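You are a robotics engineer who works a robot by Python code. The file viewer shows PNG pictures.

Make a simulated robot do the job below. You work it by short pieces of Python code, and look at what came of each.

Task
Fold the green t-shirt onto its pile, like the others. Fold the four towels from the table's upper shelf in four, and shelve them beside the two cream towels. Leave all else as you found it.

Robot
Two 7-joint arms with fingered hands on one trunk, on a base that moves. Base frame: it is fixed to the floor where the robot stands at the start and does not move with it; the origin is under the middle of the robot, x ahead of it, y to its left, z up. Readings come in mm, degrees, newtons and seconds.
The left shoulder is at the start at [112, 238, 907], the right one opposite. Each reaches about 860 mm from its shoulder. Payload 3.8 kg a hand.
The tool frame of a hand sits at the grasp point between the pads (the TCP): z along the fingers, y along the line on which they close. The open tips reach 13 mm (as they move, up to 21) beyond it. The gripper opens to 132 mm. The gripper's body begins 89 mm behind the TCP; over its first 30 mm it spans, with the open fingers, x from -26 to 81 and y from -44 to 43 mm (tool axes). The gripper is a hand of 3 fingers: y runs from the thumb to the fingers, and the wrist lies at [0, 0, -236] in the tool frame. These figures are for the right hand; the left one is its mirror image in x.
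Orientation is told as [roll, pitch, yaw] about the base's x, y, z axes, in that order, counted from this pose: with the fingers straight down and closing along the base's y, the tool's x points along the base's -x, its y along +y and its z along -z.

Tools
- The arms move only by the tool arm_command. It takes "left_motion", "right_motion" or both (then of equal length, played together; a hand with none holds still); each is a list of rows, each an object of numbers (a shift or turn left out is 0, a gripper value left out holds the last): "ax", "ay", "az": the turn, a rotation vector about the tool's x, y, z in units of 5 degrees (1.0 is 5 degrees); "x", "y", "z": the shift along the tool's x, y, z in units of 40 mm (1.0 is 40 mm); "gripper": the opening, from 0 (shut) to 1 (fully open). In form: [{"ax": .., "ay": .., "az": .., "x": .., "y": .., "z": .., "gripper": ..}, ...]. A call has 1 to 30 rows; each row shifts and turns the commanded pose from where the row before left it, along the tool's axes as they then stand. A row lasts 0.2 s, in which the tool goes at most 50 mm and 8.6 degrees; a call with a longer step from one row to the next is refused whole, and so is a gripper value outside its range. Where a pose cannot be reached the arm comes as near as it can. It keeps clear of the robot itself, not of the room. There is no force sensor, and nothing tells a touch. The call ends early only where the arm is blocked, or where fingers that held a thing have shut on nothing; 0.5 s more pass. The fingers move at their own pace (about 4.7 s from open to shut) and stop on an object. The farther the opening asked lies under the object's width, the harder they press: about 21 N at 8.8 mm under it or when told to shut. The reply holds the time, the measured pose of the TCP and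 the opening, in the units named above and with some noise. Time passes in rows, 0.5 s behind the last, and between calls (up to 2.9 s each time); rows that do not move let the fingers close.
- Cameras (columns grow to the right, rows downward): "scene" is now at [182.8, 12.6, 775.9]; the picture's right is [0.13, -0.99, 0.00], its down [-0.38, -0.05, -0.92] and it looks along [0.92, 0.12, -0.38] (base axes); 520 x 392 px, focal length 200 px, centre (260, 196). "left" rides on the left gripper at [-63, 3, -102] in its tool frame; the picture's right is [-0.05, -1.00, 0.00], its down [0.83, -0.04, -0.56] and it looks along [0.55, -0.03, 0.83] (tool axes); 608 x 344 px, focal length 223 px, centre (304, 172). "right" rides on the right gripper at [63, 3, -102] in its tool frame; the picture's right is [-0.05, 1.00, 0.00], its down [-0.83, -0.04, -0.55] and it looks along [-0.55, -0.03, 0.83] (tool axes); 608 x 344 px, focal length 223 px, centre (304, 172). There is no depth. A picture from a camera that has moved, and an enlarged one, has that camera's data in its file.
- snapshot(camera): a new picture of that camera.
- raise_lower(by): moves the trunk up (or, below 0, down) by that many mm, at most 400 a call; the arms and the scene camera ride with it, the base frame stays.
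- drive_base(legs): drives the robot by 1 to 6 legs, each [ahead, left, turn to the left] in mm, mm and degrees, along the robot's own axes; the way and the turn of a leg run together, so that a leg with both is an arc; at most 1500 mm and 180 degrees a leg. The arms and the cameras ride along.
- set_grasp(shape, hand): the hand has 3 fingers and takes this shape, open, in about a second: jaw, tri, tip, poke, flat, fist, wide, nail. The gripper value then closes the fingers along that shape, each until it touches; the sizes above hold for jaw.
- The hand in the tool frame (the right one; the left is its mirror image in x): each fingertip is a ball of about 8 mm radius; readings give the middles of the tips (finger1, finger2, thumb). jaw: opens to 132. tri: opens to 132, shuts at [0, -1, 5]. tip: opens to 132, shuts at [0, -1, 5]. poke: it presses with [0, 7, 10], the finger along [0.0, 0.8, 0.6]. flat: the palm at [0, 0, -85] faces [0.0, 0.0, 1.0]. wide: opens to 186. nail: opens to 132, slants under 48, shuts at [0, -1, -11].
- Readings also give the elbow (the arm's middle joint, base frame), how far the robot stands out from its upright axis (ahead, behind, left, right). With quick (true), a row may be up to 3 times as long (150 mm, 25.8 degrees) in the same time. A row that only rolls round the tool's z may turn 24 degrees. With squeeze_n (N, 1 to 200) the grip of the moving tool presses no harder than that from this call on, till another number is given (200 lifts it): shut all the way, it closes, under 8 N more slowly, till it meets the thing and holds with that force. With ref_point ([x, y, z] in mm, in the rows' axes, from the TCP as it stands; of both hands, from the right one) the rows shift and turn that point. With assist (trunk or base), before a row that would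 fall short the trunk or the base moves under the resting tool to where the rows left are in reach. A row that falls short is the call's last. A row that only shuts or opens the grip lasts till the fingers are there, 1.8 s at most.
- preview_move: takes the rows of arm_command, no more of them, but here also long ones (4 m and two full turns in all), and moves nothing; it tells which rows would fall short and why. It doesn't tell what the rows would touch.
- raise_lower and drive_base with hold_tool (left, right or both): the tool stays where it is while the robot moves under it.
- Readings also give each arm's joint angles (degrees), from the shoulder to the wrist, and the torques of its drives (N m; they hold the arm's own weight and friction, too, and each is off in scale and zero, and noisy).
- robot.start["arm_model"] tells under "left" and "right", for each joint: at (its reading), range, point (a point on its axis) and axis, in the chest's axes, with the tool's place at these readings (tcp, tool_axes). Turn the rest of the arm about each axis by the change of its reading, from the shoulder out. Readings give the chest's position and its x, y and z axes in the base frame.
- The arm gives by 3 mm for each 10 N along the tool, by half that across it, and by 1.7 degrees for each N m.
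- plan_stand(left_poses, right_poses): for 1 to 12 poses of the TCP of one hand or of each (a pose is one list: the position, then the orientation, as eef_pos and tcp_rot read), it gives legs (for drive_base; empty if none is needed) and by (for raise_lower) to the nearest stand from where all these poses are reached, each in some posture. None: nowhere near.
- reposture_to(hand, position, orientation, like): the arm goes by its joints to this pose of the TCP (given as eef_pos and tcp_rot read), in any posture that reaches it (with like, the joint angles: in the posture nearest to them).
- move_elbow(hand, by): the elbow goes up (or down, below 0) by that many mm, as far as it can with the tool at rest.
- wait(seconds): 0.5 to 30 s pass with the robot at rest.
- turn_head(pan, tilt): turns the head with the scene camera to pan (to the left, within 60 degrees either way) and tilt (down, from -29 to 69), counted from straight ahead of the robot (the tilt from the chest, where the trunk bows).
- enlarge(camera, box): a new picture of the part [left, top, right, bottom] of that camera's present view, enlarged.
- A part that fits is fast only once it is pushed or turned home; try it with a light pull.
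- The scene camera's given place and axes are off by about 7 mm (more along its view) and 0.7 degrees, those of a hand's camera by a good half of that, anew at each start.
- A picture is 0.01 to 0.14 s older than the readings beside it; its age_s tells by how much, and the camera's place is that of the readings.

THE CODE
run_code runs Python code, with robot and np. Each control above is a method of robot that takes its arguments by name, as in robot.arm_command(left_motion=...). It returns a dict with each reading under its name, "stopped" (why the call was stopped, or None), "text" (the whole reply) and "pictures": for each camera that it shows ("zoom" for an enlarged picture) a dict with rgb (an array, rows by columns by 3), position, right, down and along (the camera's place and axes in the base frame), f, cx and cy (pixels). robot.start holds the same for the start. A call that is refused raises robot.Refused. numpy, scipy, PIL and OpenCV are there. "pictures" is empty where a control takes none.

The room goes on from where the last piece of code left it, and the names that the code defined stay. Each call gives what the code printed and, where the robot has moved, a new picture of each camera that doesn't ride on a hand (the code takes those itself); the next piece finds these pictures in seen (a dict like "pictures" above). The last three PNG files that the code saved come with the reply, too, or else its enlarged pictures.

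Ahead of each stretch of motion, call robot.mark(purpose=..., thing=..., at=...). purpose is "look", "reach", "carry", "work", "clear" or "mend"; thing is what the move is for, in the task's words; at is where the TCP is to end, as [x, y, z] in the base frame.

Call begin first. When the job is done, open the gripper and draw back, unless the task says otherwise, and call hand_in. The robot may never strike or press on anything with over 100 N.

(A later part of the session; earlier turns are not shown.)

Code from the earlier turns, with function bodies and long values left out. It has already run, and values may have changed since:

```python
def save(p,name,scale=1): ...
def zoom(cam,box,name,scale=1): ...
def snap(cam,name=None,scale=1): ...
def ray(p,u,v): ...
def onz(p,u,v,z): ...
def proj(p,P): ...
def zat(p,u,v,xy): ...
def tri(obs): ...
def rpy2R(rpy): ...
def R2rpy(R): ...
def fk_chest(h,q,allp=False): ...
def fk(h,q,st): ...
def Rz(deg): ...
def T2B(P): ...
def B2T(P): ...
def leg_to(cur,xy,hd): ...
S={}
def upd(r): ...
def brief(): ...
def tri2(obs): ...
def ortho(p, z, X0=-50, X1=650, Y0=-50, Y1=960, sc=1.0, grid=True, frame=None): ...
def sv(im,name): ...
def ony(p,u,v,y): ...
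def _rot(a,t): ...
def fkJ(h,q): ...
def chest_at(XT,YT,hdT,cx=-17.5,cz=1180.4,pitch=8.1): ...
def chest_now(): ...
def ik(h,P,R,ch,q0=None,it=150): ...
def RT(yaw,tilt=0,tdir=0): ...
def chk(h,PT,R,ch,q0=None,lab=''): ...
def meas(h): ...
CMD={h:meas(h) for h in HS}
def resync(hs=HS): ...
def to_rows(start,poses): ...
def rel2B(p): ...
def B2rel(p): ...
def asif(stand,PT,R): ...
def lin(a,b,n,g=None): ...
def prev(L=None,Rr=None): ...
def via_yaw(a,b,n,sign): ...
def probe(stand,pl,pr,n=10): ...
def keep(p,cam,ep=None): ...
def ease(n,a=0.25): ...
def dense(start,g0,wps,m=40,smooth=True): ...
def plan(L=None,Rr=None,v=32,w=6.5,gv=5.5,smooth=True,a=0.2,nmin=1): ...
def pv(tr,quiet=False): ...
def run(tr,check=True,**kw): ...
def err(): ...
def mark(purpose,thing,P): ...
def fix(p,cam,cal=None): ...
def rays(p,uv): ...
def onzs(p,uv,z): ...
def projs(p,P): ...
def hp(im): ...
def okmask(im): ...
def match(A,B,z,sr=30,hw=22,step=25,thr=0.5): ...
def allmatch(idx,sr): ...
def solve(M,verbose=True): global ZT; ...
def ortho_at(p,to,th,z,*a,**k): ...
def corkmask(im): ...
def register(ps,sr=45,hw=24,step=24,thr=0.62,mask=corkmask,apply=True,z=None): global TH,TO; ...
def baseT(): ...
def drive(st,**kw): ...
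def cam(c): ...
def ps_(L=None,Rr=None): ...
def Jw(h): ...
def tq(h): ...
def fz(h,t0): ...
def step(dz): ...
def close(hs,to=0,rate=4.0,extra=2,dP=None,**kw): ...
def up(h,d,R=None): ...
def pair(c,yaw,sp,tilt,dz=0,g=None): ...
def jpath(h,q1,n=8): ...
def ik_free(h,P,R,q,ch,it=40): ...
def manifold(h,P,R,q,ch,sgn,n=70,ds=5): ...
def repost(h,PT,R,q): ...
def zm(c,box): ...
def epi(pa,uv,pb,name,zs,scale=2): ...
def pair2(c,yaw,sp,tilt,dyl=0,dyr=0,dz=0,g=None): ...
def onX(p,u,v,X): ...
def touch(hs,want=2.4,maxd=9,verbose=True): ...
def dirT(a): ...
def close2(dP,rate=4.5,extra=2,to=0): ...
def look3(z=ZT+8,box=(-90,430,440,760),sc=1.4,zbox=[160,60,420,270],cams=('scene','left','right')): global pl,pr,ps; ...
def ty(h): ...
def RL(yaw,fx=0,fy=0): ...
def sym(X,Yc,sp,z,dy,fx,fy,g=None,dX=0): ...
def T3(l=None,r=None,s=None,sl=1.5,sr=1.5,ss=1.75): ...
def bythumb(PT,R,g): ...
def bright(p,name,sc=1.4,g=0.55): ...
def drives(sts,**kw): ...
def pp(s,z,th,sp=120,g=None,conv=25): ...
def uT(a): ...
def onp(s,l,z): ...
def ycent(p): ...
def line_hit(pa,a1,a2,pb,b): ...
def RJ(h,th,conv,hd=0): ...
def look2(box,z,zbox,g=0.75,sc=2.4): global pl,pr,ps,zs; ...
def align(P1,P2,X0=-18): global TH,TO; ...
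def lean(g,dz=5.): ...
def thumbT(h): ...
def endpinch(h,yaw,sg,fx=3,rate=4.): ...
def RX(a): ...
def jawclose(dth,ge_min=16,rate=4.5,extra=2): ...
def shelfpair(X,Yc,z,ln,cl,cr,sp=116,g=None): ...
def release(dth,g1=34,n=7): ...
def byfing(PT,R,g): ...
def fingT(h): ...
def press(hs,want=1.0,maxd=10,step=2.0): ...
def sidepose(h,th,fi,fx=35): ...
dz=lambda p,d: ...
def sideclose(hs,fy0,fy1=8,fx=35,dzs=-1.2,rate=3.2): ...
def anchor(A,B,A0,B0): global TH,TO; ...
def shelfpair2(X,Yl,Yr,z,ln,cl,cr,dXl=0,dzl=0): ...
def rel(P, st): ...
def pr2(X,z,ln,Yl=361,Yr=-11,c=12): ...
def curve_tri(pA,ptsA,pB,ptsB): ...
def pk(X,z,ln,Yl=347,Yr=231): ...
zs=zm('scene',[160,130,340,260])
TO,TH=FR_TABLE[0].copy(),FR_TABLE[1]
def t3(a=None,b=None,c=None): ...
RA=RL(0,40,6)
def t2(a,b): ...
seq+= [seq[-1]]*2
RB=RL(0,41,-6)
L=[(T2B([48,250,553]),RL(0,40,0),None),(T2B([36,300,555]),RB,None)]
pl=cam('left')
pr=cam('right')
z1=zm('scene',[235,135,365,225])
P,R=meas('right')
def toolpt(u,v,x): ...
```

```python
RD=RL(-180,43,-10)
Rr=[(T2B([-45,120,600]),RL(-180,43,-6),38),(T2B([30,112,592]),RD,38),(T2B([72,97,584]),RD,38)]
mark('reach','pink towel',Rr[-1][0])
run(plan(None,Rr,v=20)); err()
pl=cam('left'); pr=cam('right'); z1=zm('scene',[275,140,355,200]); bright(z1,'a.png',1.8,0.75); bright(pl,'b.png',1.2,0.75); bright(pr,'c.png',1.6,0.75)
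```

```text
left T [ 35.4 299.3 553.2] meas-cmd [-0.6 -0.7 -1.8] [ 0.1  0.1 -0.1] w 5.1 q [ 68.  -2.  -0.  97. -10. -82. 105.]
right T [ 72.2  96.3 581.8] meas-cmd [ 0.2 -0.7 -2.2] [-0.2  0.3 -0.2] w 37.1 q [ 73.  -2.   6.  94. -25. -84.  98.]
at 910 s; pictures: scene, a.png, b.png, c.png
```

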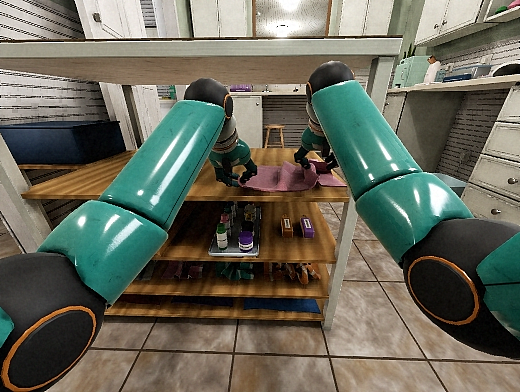

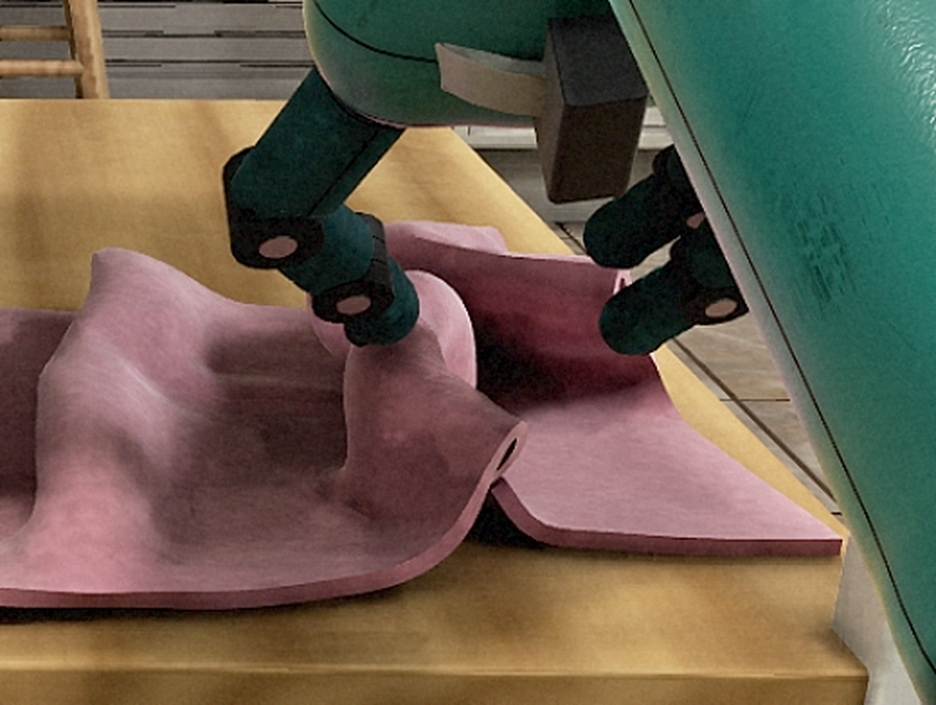

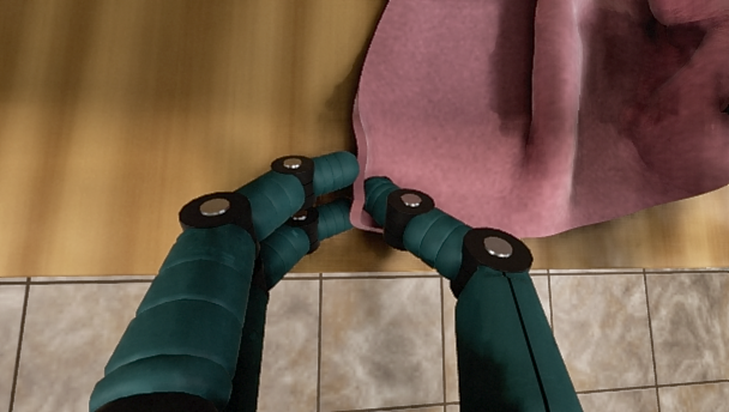

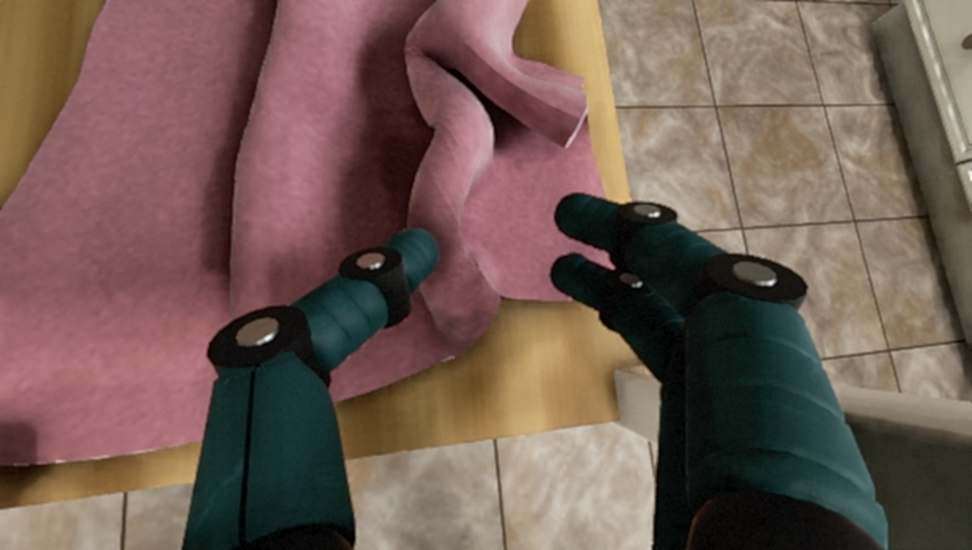

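```python
def t2r(a,b): 
    P,e=tri2([(z1,a[0]/1.8,a[1]/1.8),(pr,b[0]/1.6,b[1]/1.6)]); return np.round(P,1),[np.round(np.abs(x).max(),1) for x in e]
P,R=meas('right'); print([np.round(B2T(P+R@np.array(f)),1) for f in S['right_fingertips']])
print('thumb',t2r((388,315),(413,253)),'f low',t2r((630,324),(576,277)))
print('ridge tip',t2r((524,424),(499,298)))
for nm,(u,v),z in [('crest',(460,230),558),('crest',(450,180),560),('left flank',(410,200),548),('right flank',(465,215),548),('left flank near',(430,310),540),('R near edge',(560,301),528),('leg',(614,368),524)]:
    print(nm,np.round(B2T(onz(pr,u/1.6,v/1.6,z))))
```

```text
[array([ 83.4,  68.7, 589.4]), array([ 65.4,  68.4, 573.9]), array([ 78.1, 122.7, 574.5])]
thumb (array([ 76.5, 122.8, 575. ]), [np.float64(12.9), np.float64(9.3)]) f low (array([ 64.1,  66.3, 575.5]), [np.float64(4.1), np.float64(2.8)])
ridge tip (array([ 60.2,  90.8, 552.7]), [np.float64(9.5), np.float64(5.5)])
crest [ 91. 109. 558.]
crest [112. 112. 560.]
left flank [109. 130. 548.]
right flank [101. 105. 548.]
left flank near [ 60. 124. 540.]
R near edge [ 59.  59. 528.]
leg [ 23.  34. 524.]
at 910 s; pictures: none, as the robot has not moved
```

```python
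run(plan(None,[(T2B([75,106,568]),RD,44),(T2B([76,105,549]),RD,42)],v=11))
close(['right'],rate=4.6); err(); print(S['right_fingertips'])
pl=cam('left'); pr=cam('right'); z1=zm('scene',[275,140,355,200]); bright(z1,'a.png',1.8,0.75); bright(pr,'c.png',1.6,0.75)
```

```text
left T [ 35.4 299.3 553.3] meas-cmd [-0.6 -0.7 -1.7] [ 0.1  0.1 -0.1] w 5.1 q [ 68.  -2.  -0.  97. -10. -82. 105.]
right T [ 75.7 104.6 547.4] meas-cmd [-0.3 -0.4 -1.6] [-0.3  0.3 -0.2] w 10.5 q [ 71.  -2.   6.  89. -26. -78. 100.]
[[12.7, 10.3, 4.5], [-11.6, 9.9, 3.4], [0.2, -8.3, 1.0]]
at 914 s; pictures: scene, a.png, c.png
```

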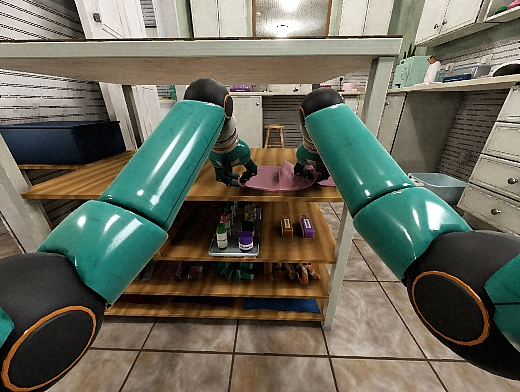

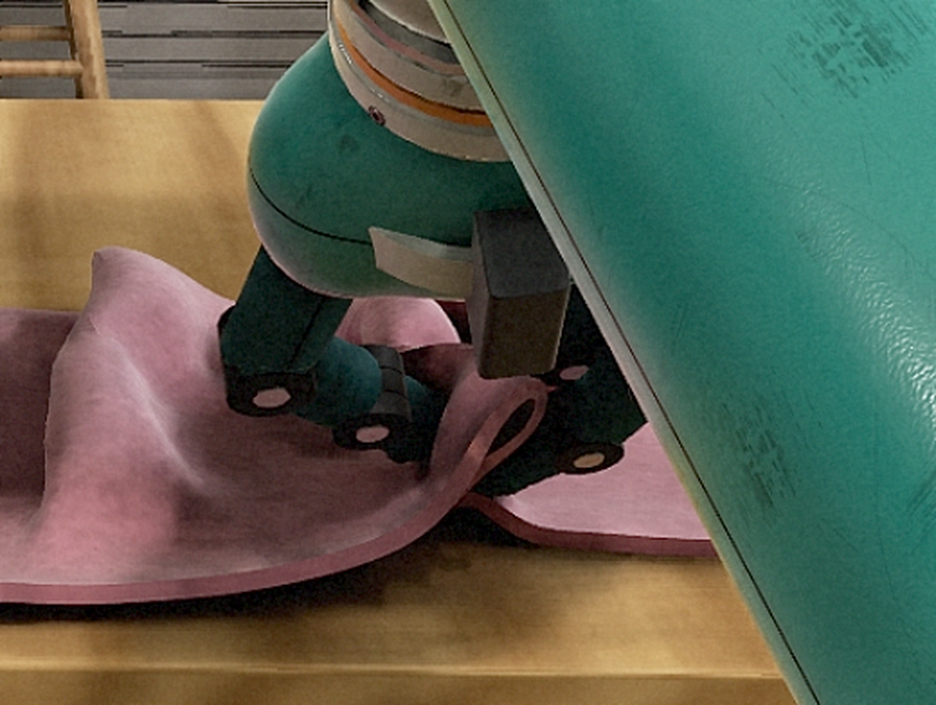

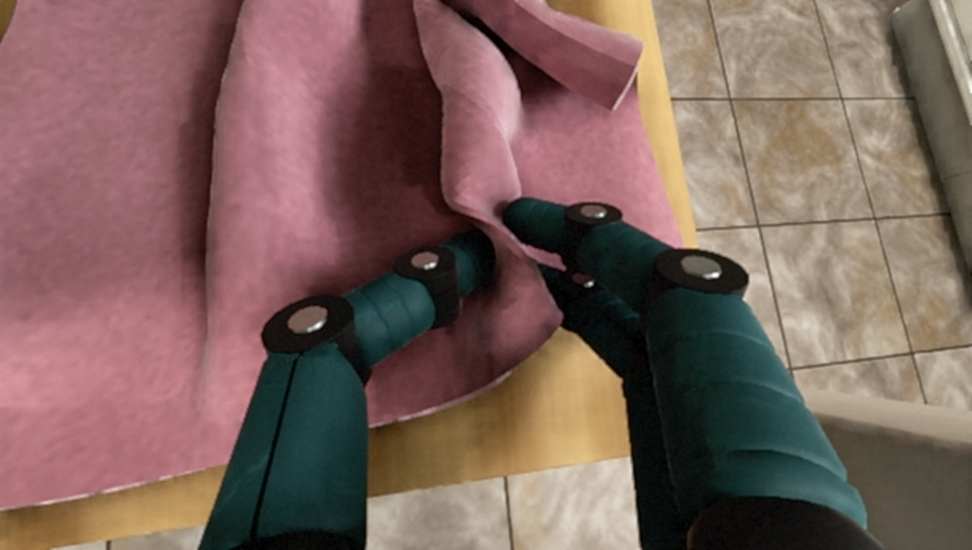

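```python
L=[(T2B([30,345,554]),RB,None),(T2B([14,376,553]),RB,None),(T2B([-8,390,551]),RB,None)]
Rr=[(T2B([60,148,551]),RD,None),(T2B([28,175,551]),RT(-186,43,-14),None),(T2B([-14,186,550]),RT(-192,43,-18),None)]
mark('work','pink towel',Rr[-1][0])
run(plan(L,Rr,v=14)); err()
look2((-80,160,40,460),526,[190,140,350,240],sc=1.4)
```

```text
left T [ -8.7 389.8 549.7] meas-cmd [-0.7 -0.2 -1.3] [ 0.1 -0.  -0.1] w 5.1 q [ 58.   4.   5. 112.  -1. -87.  99.]
right T [-13.6 185.7 547.8] meas-cmd [ 0.4 -0.3 -2.2] [-0.4  0.2 -0.1] w 9.9 q [ 64. -10. -10.  98. -38. -89. 121.]
at 917 s; pictures: scene, a.png, b.png, c.png
```

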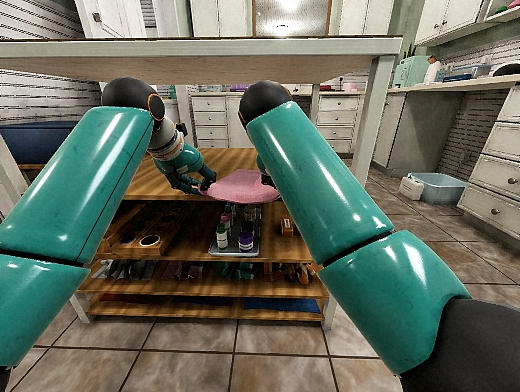

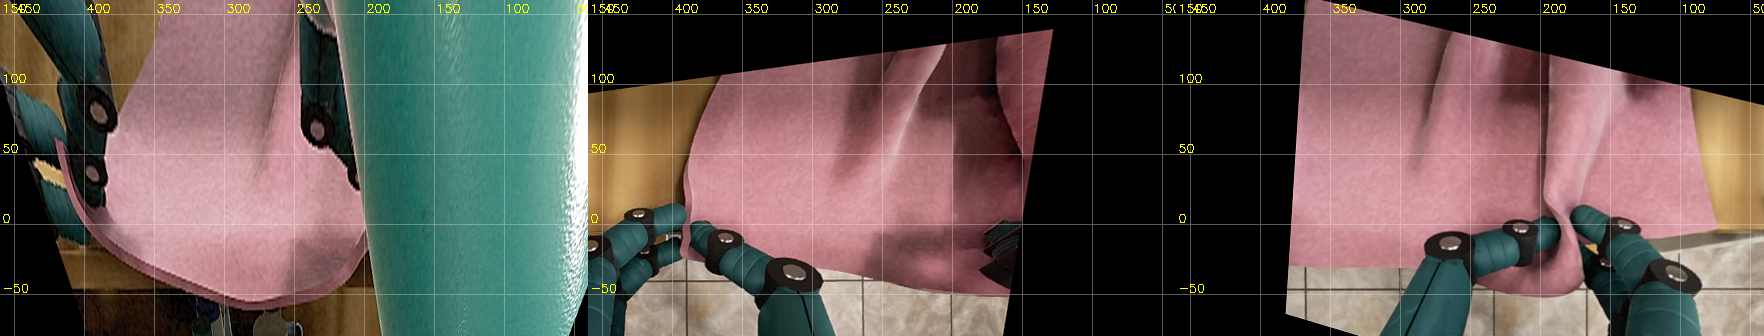

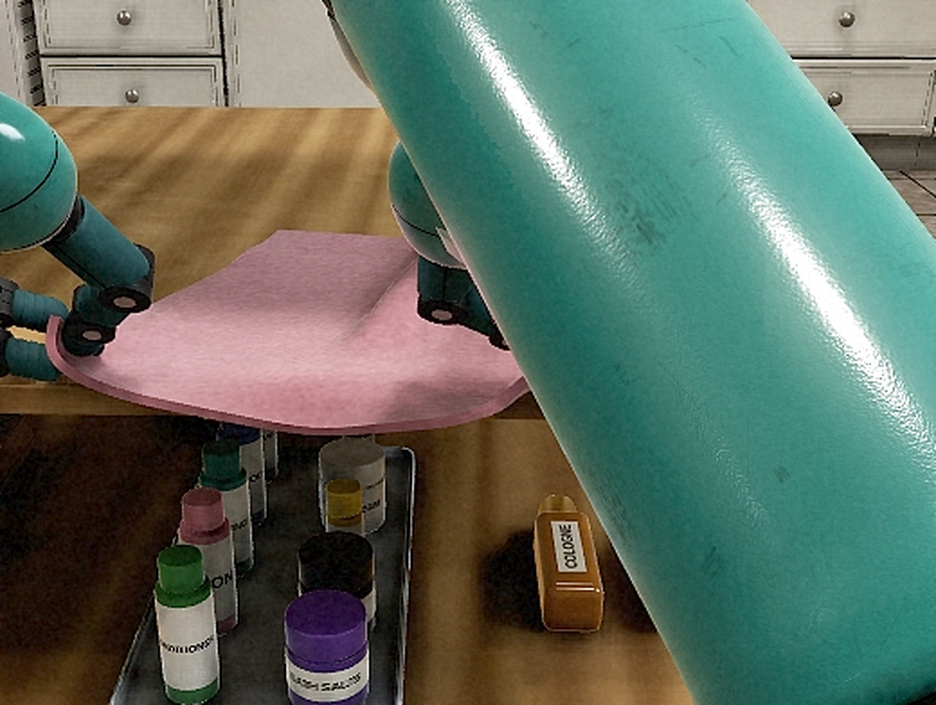

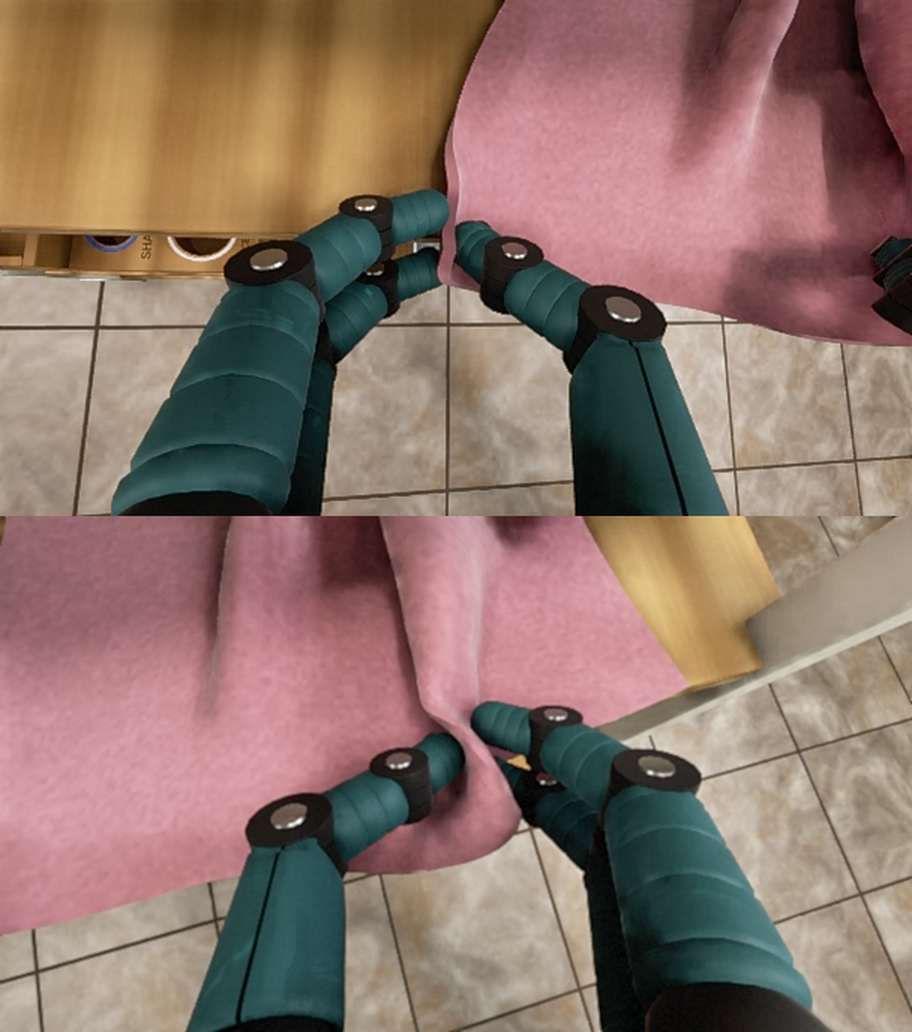

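```python
run(plan([up('left',[-5,10,-1])],[up('right',[-29,11,-3])],v=12)); err()
look2((-100,120,40,460),524,[190,140,350,240],sc=1.4)
```

```text
left T [-13.4 399.9 549.1] meas-cmd [-0.4 -0.1 -0.9] [ 0.1 -0.  -0.1] w 5.1 q [ 57.   5.   6. 113.   0. -87.  98.]
right T [-42.9 196.9 545.1] meas-cmd [ 0.1 -0.1 -1.9] [-0.3  0.1 -0. ] w 9.9 q [ 60. -12. -14. 101. -41. -90. 122.]
at 918 s; pictures: scene, a.png, b.png, c.png
```

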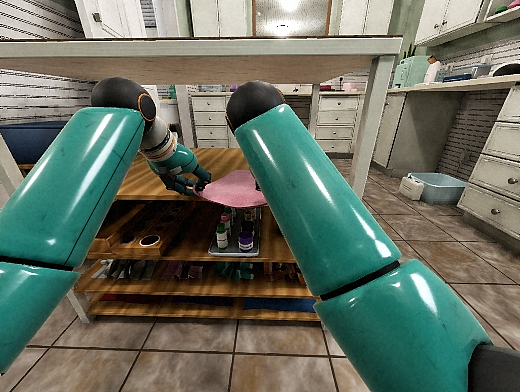

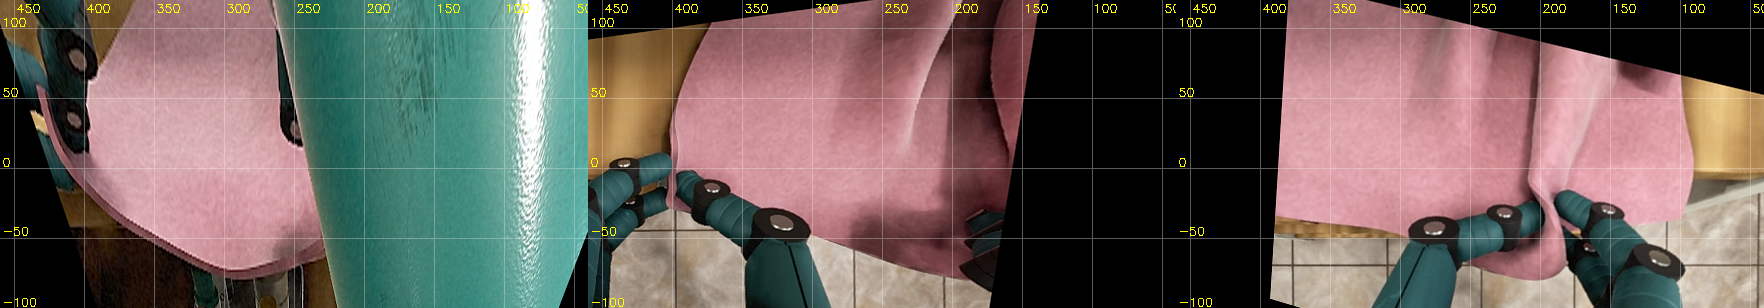

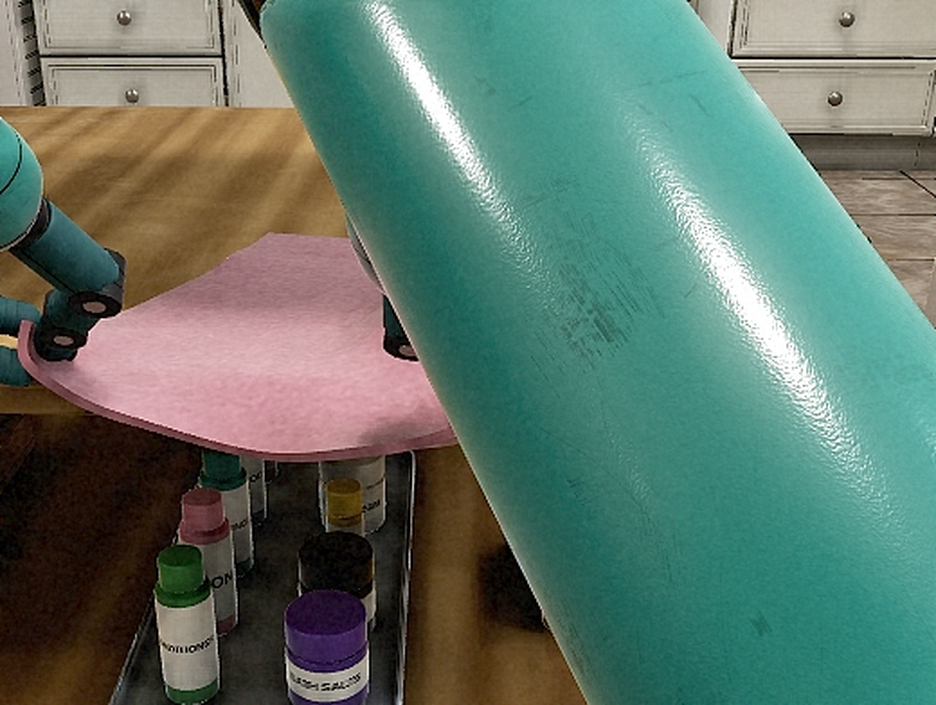

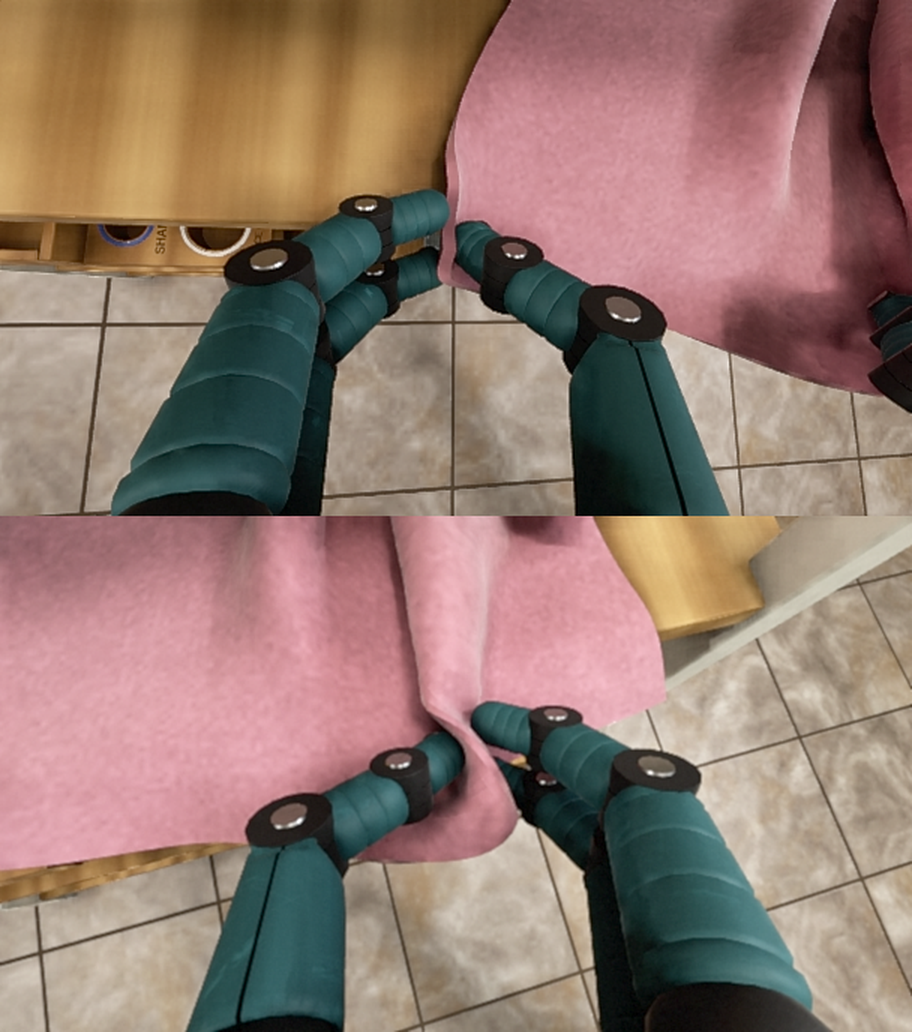

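```python
tl=thumbT('left'); Rl=CMD['left'][1]; P,Rq=CMD['right']
n=7
tr={'left':[bythumb(tl+np.array([0,-3*(i+1)/n,0]),Rl,5+(40-5)*(i+1)/n) for i in range(n)],'right':[(P,Rq,10+(36-10)*(i+1)/n) for i in range(n)]}
mark('reach','pink towel',T2B([-50,260,530]))
run(tr,check=False)
RQ={'left':RJ('left',60,18),'right':RJ('right',60,18)}
L=[(T2B([-38,420,582]),RL(-10,43,-8),44),(T2B([-85,424,572]),RT(-70,52,-15),44),bythumb([-70,418,503],RQ['left'],46)]
Rr=[(T2B([-68,188,582]),RT(-178,44,-12),42),(T2B([-105,140,572]),RT(-115,52,6),44),bythumb([-76,100,500],RQ['right'],48)]
run(plan(L,Rr,v=22)); err()
look2((-100,120,40,460),520,[170,140,370,260],sc=1.4)
```

```text
left T [-58.3 414.1 531.9] meas-cmd [-0.2 -0.  -0.8] [ 0.2  0.2 -0.2] w 44.2 q [ 40.  44. -18. 121.   8. -49.  34.]
right T [-63.3 103.1 528.5] meas-cmd [ 0.3 -0.9 -2.1] [-0.2  0.3 -0.1] w 47.3 q [ 45.  46. -31. 123.  -3. -55.  50.]
at 924 s; pictures: scene, a.png, b.png, c.png
```

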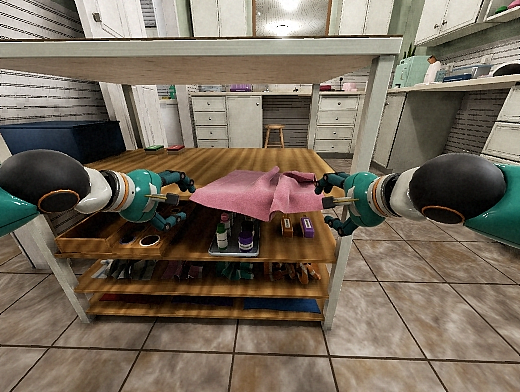

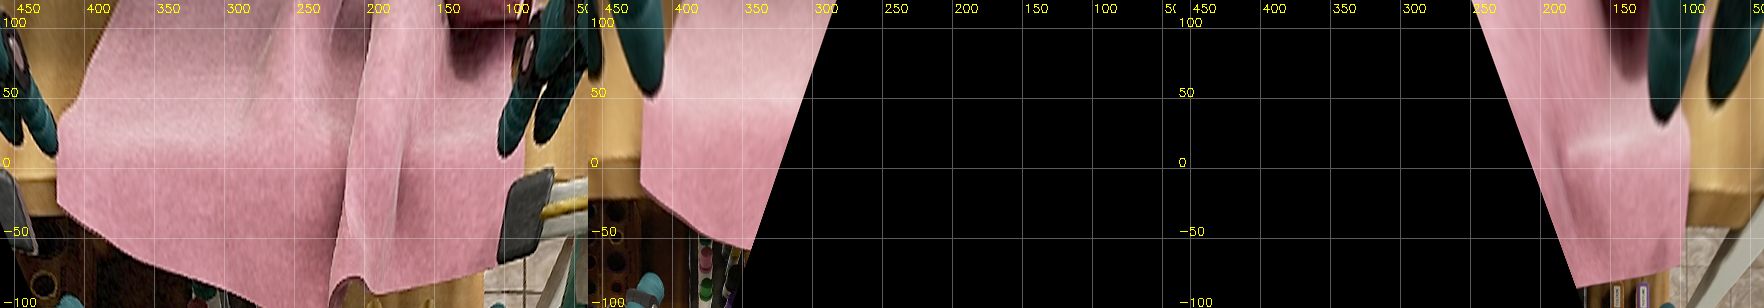

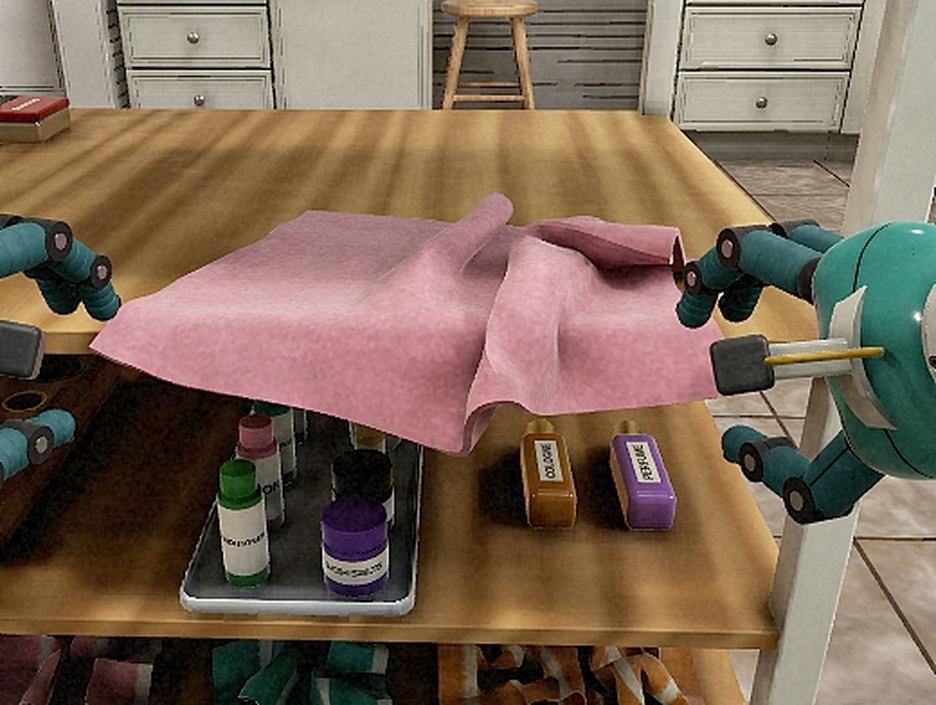

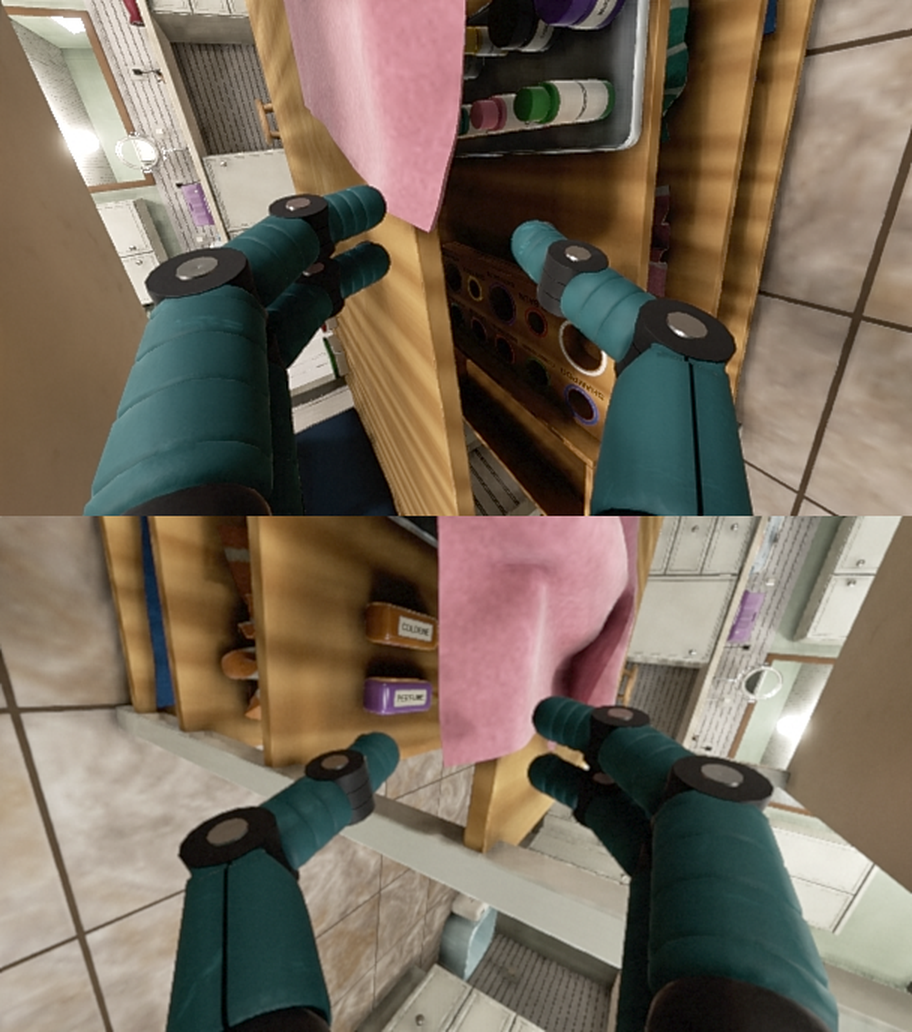

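```python
def onY(p,u,v,Y):
    o,d=ray(p,u,v); oT=B2T(o); dT=Rz(-TH)@d; return oT+dT*(Y-oT[1])/dT[1]
print('L corner',tri2([(zs,90/1.8,345/1.8),(pl,429/1.5,233/1.5)]))
print('L corner by Y',[np.round(onY(pl,429/1.5,233/1.5,Y)) for Y in (418,420,422)])
print('L edge',[np.round(B2T(onz(pl,u/1.5,v/1.5,z))) for u,v,z in[(440,200,518),(452,160,514),(462,100,510)]])
print('shelf front L',[np.round(B2T(onz(pl,u/1.5,v/1.5,z))) for u,v in[(418,245),(450,500)] for z in (522,526)])
print('R corner by z',[np.round(B2T(onz(pr,444/1.5,(766-516)/1.5,z))) for z in (512,506,500,494)])
print('R side at edge',[np.round(B2T(onz(pr,500/1.5,(757-516)/1.5,z))) for z in (528,524)])
print('shelf front R',[np.round(B2T(onz(pr,u/1.5,(v-516)/1.5,z))) for u,v in[(497,770),(484,850)] for z in (522,526)])
print('R near edge scene',[np.round(B2T(onz(zs,712/1.8,399/1.8,z))) for z in (506,500,494)])
```

```text
L corner (array([-24.49, 419.08, 523.65]), [array([-0.7, -2.5]), array([ 3.4, -1.4])])
L corner by Y [array([-30., 418., 529.]), array([-23., 420., 525.]), array([-15., 422., 522.])]
L edge [array([-23., 406., 518.]), array([-30., 390., 514.]), array([-35., 368., 510.])]
shelf front L [array([  1., 432., 522.]), array([ -9., 428., 526.]), array([ 10., 632., 522.]), array([ -0., 616., 526.])]
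R corner by z [array([-55.,  96., 512.]), array([-45.,  92., 506.]), array([-35.,  89., 500.]), array([-25.,  85., 494.])]
R side at edge [array([-33., 100., 528.]), array([-23.,  97., 524.])]
shelf front R [array([-19.,  89., 522.]), array([-29.,  92., 526.]), array([-20.,  42., 522.]), array([-30.,  49., 526.])]
R near edge scene [array([-46., 102., 506.]), array([-35.,  98., 500.]), array([-24.,  95., 494.])]
at 924 s; pictures: none, as the robot has not moved
```

```python
L=[bythumb([-48,411,500],RQ['left'],48),bythumb([-23,403,499],RQ['left'],48),bythumb([-16,402,515],RQ['left'],36)]
Rr=[bythumb([-58,103,484],RQ['right'],58),bythumb([-26,108,484],RQ['right'],58),bythumb([-20,109,509],RQ['right'],38)]
run(plan(L,Rr,v=11)); err()
look2((-100,120,40,460),520,[170,140,370,260],sc=1.4)
```

```text
left T [ -7.7 398.5 539. ] meas-cmd [-1.2 -0.4 -1.4] [ 0.2  0.3 -0.2] w 36.0 q [ 49.  42. -20. 113.  12. -49.  32.]
right T [ -9.9 111.4 533.3] meas-cmd [ 0.1 -0.8 -1.9] [-0.1  0.3 -0.1] w 35.0 q [ 54.  45. -31. 114.   2. -53.  47.]
at 927 s; pictures: scene, a.png, b.png, c.png
```

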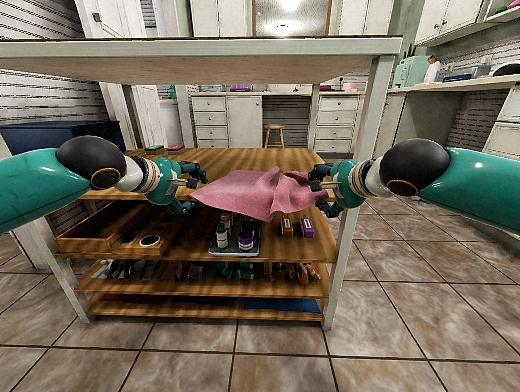

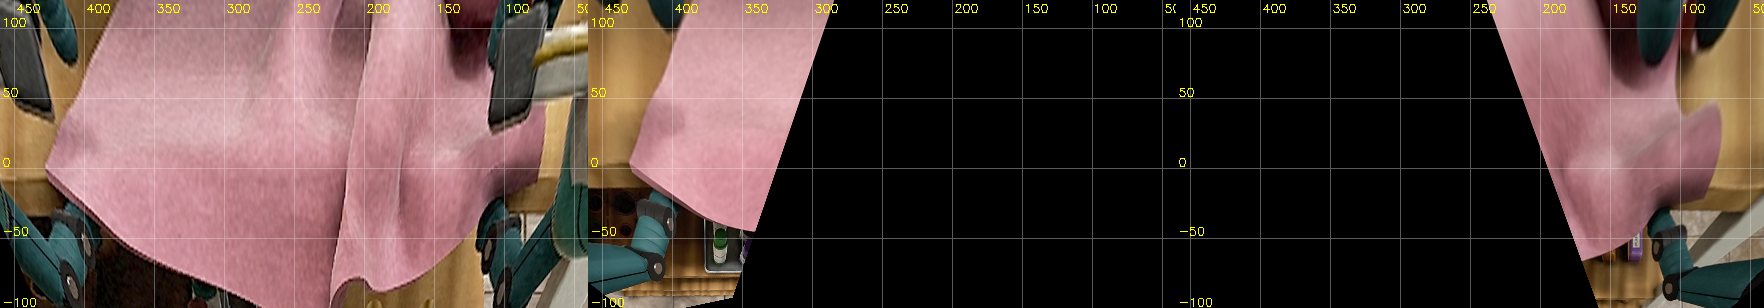

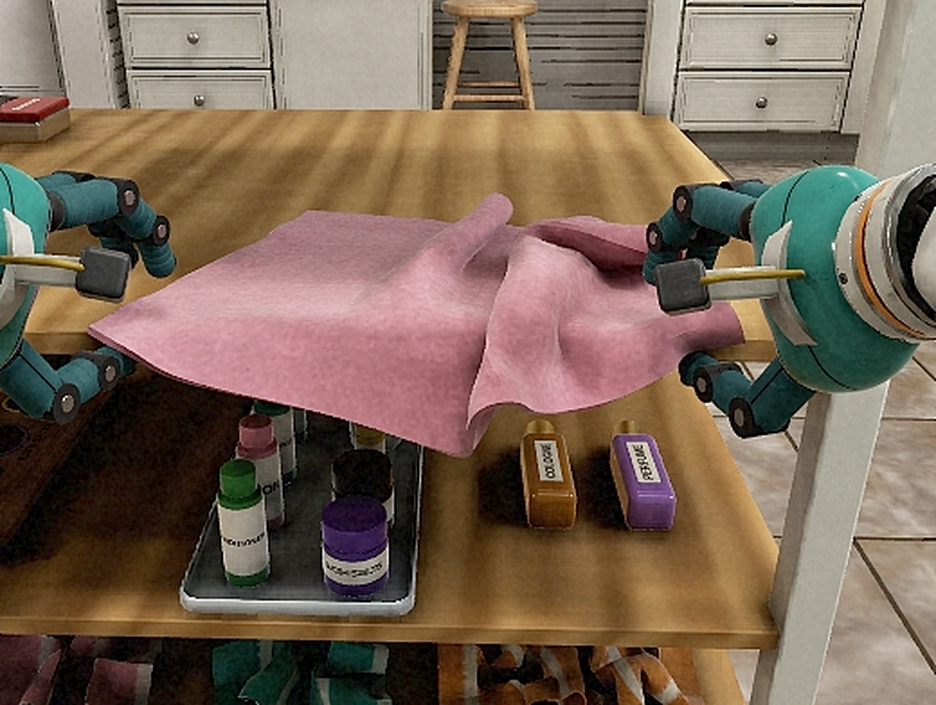

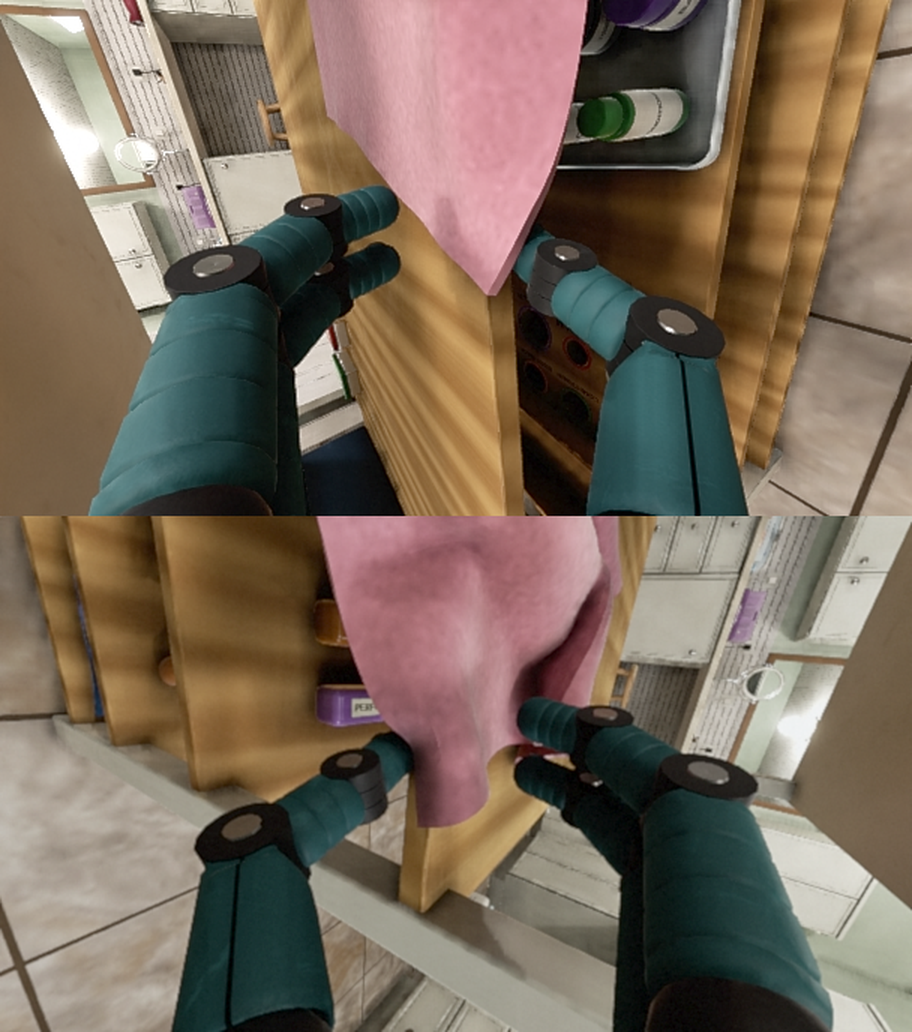

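```python
z3=zm('right',[210,90,400,230]); z1=zm('scene',[295,165,355,220]); z4=zm('left',[240,100,400,220])
bright(z3,'a.png',1.6,0.75); bright(z1,'b.png',1.7,0.75); bright(z4,'c.png',1.4,0.75)
```

```text
at 927 s; pictures: a.png, b.png, c.png
```

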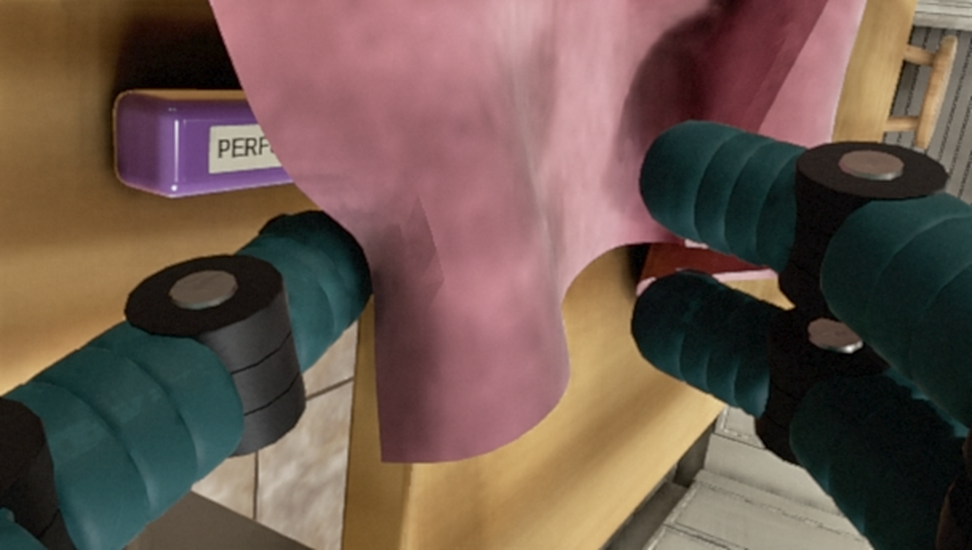

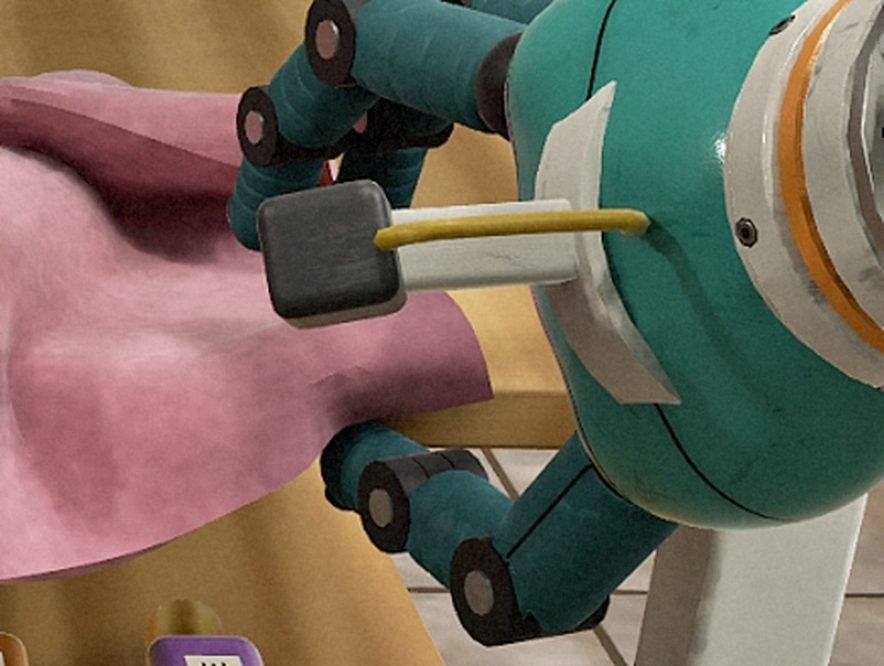

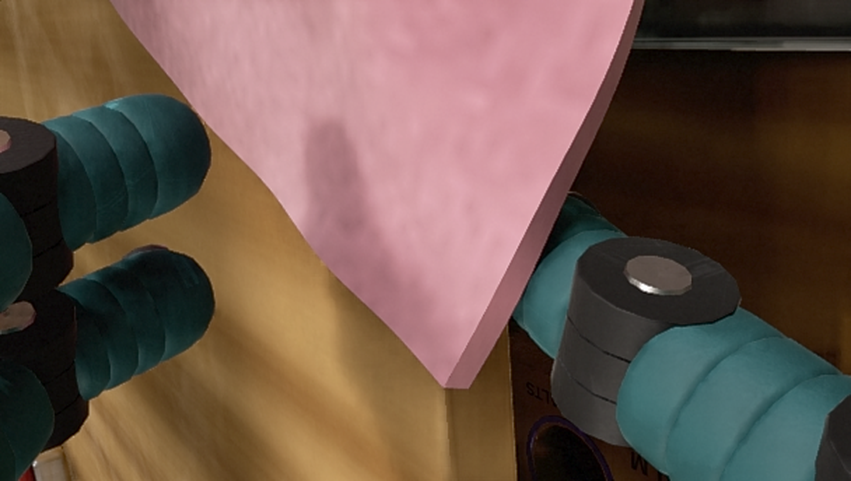

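```python
mark('mend','pink towel',T2B([-20,110,510]))
Rr=[bythumb([-28,108,496],RQ['right'],50),bythumb([-30,106,473],RQ['right'],70)]
run(plan(None,Rr,v=10)); err()
z3=zm('right',[190,70,400,230]); z1=zm('scene',[295,165,355,230])
bright(z3,'a.png',1.6,0.75); bright(z1,'b.png',1.7,0.75)
```

```text
left T [ -7.7 398.6 539. ] meas-cmd [-1.3 -0.3 -1.4] [ 0.2  0.2 -0.2] w 37.4 q [ 49.  42. -20. 113.  12. -49.  32.]
right T [-12.7 111.2 511. ] meas-cmd [-0.4 -0.5 -2.1] [-0.1  0.3 -0.1] w 68.7 q [ 52.  44. -32. 111.  -1. -50.  48.]
at 929 s; pictures: scene, a.png, b.png
```

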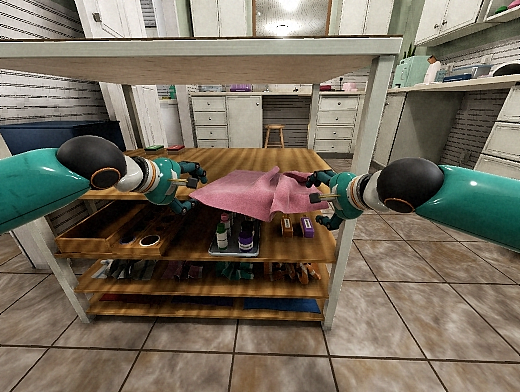

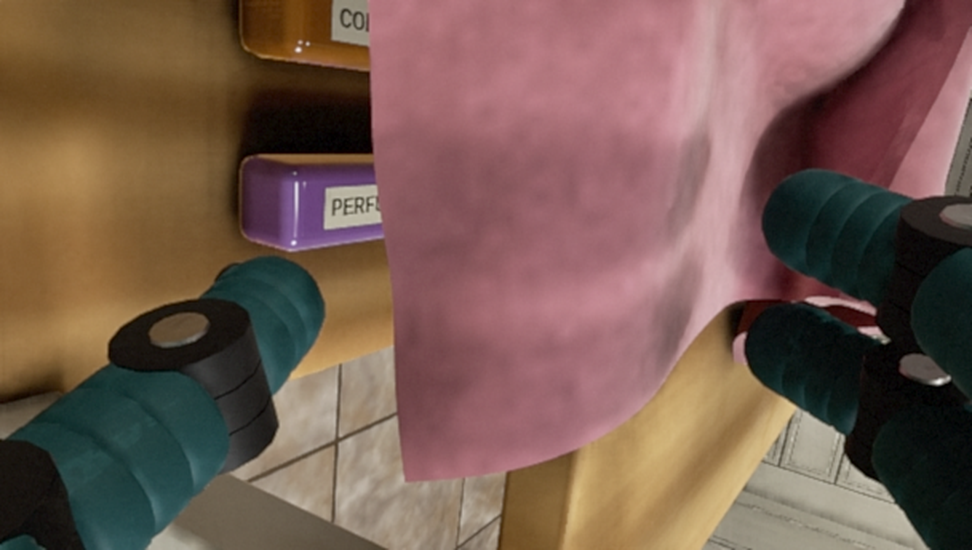

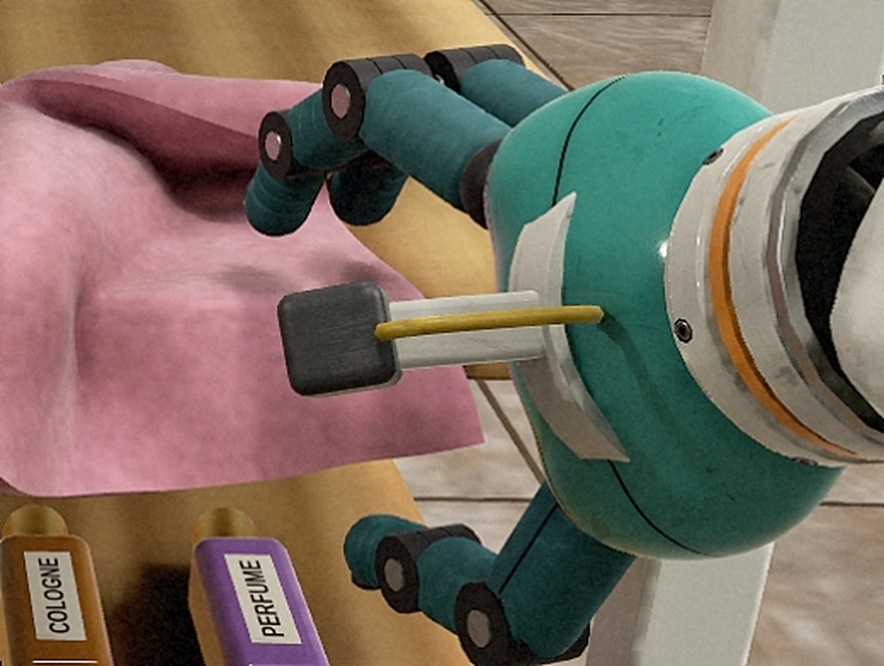

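```python
print('corner',tri2([(z1,484/1.7,442/1.7),(z3,404/1.6,481/1.6)]))
print('thumb',tri2([(z1,378/1.7,548/1.7),(z3,275/1.6,305/1.6)]), B2T(meas('right')[0]+meas('right')[1]@np.array(S['right_fingertips'][2])))
print('f1',tri2([(z1,277/1.7,207/1.7),(z3,812/1.6,218/1.6)]), B2T(meas('right')[0]+meas('right')[1]@np.array(S['right_fingertips'][0])))
print('shelf edge top by z',[np.round(B2T(onz(z3,570/1.6,520/1.6,z))) for z in (516,519,522)],'bottom',[np.round(B2T(onz(z3,503/1.6,520/1.6,z))) for z in (500,503,506)])
print('scene shelf edge',[np.round(B2T(onz(z1,480/1.7,v/1.7,z))) for v,z in ((345,519),(378,503))])
```

```text
corner (array([-29.91,  82.1 , 499.41]), [array([-4.9,  6.4]), array([8.8, 8.1])])
thumb (array([-44.46, 109.55, 481.49]), [array([-8.4,  0.5]), array([-0.1, 13.4])]) [-30.94 105.12 471.02]
f1 (array([  0.21, 130.68, 547.42]), [array([-7.2,  3.7]), array([ 4.5, 12.6])]) [  8.47 130.42 545.53]
shelf edge top by z [array([ -4.,  72., 516.]), array([-11.,  76., 519.]), array([-18.,  81., 522.])] bottom [array([ -0.,  64., 500.]), array([ -6.,  68., 503.]), array([-12.,  71., 506.])]
scene shelf edge [array([-12.,  79., 519.]), array([  3.,  72., 503.])]
at 929 s; pictures: none, as the robot has not moved
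```

```python
Rr=[bythumb([-9,107,473],RQ['right'],70),bythumb([-7,107,487],RQ['right'],58),bythumb([-20,104,495],RQ['right'],50),bythumb([-27,102,510],RQ['right'],38)]
run(plan(None,Rr,v=8)); err()
z3=zm('right',[190,70,400,230]); z1=zm('scene',[295,165,355,230])
bright(z3,'a.png',1.6,0.75); bright(z1,'b.png',1.7,0.75)
```

```text
left T [ -7.7 398.6 539. ] meas-cmd [-1.3 -0.3 -1.4] [ 0.2  0.2 -0.2] w 37.4 q [ 49.  42. -20. 113.  12. -49.  32.]
right T [-16.7 104.4 533.9] meas-cmd [ 0.2 -0.9 -2.3] [-0.2  0.4 -0.2] w 38.1 q [ 52.  46. -30. 116.   2. -53.  47.]
at 931 s; pictures: scene, a.png, b.png
```

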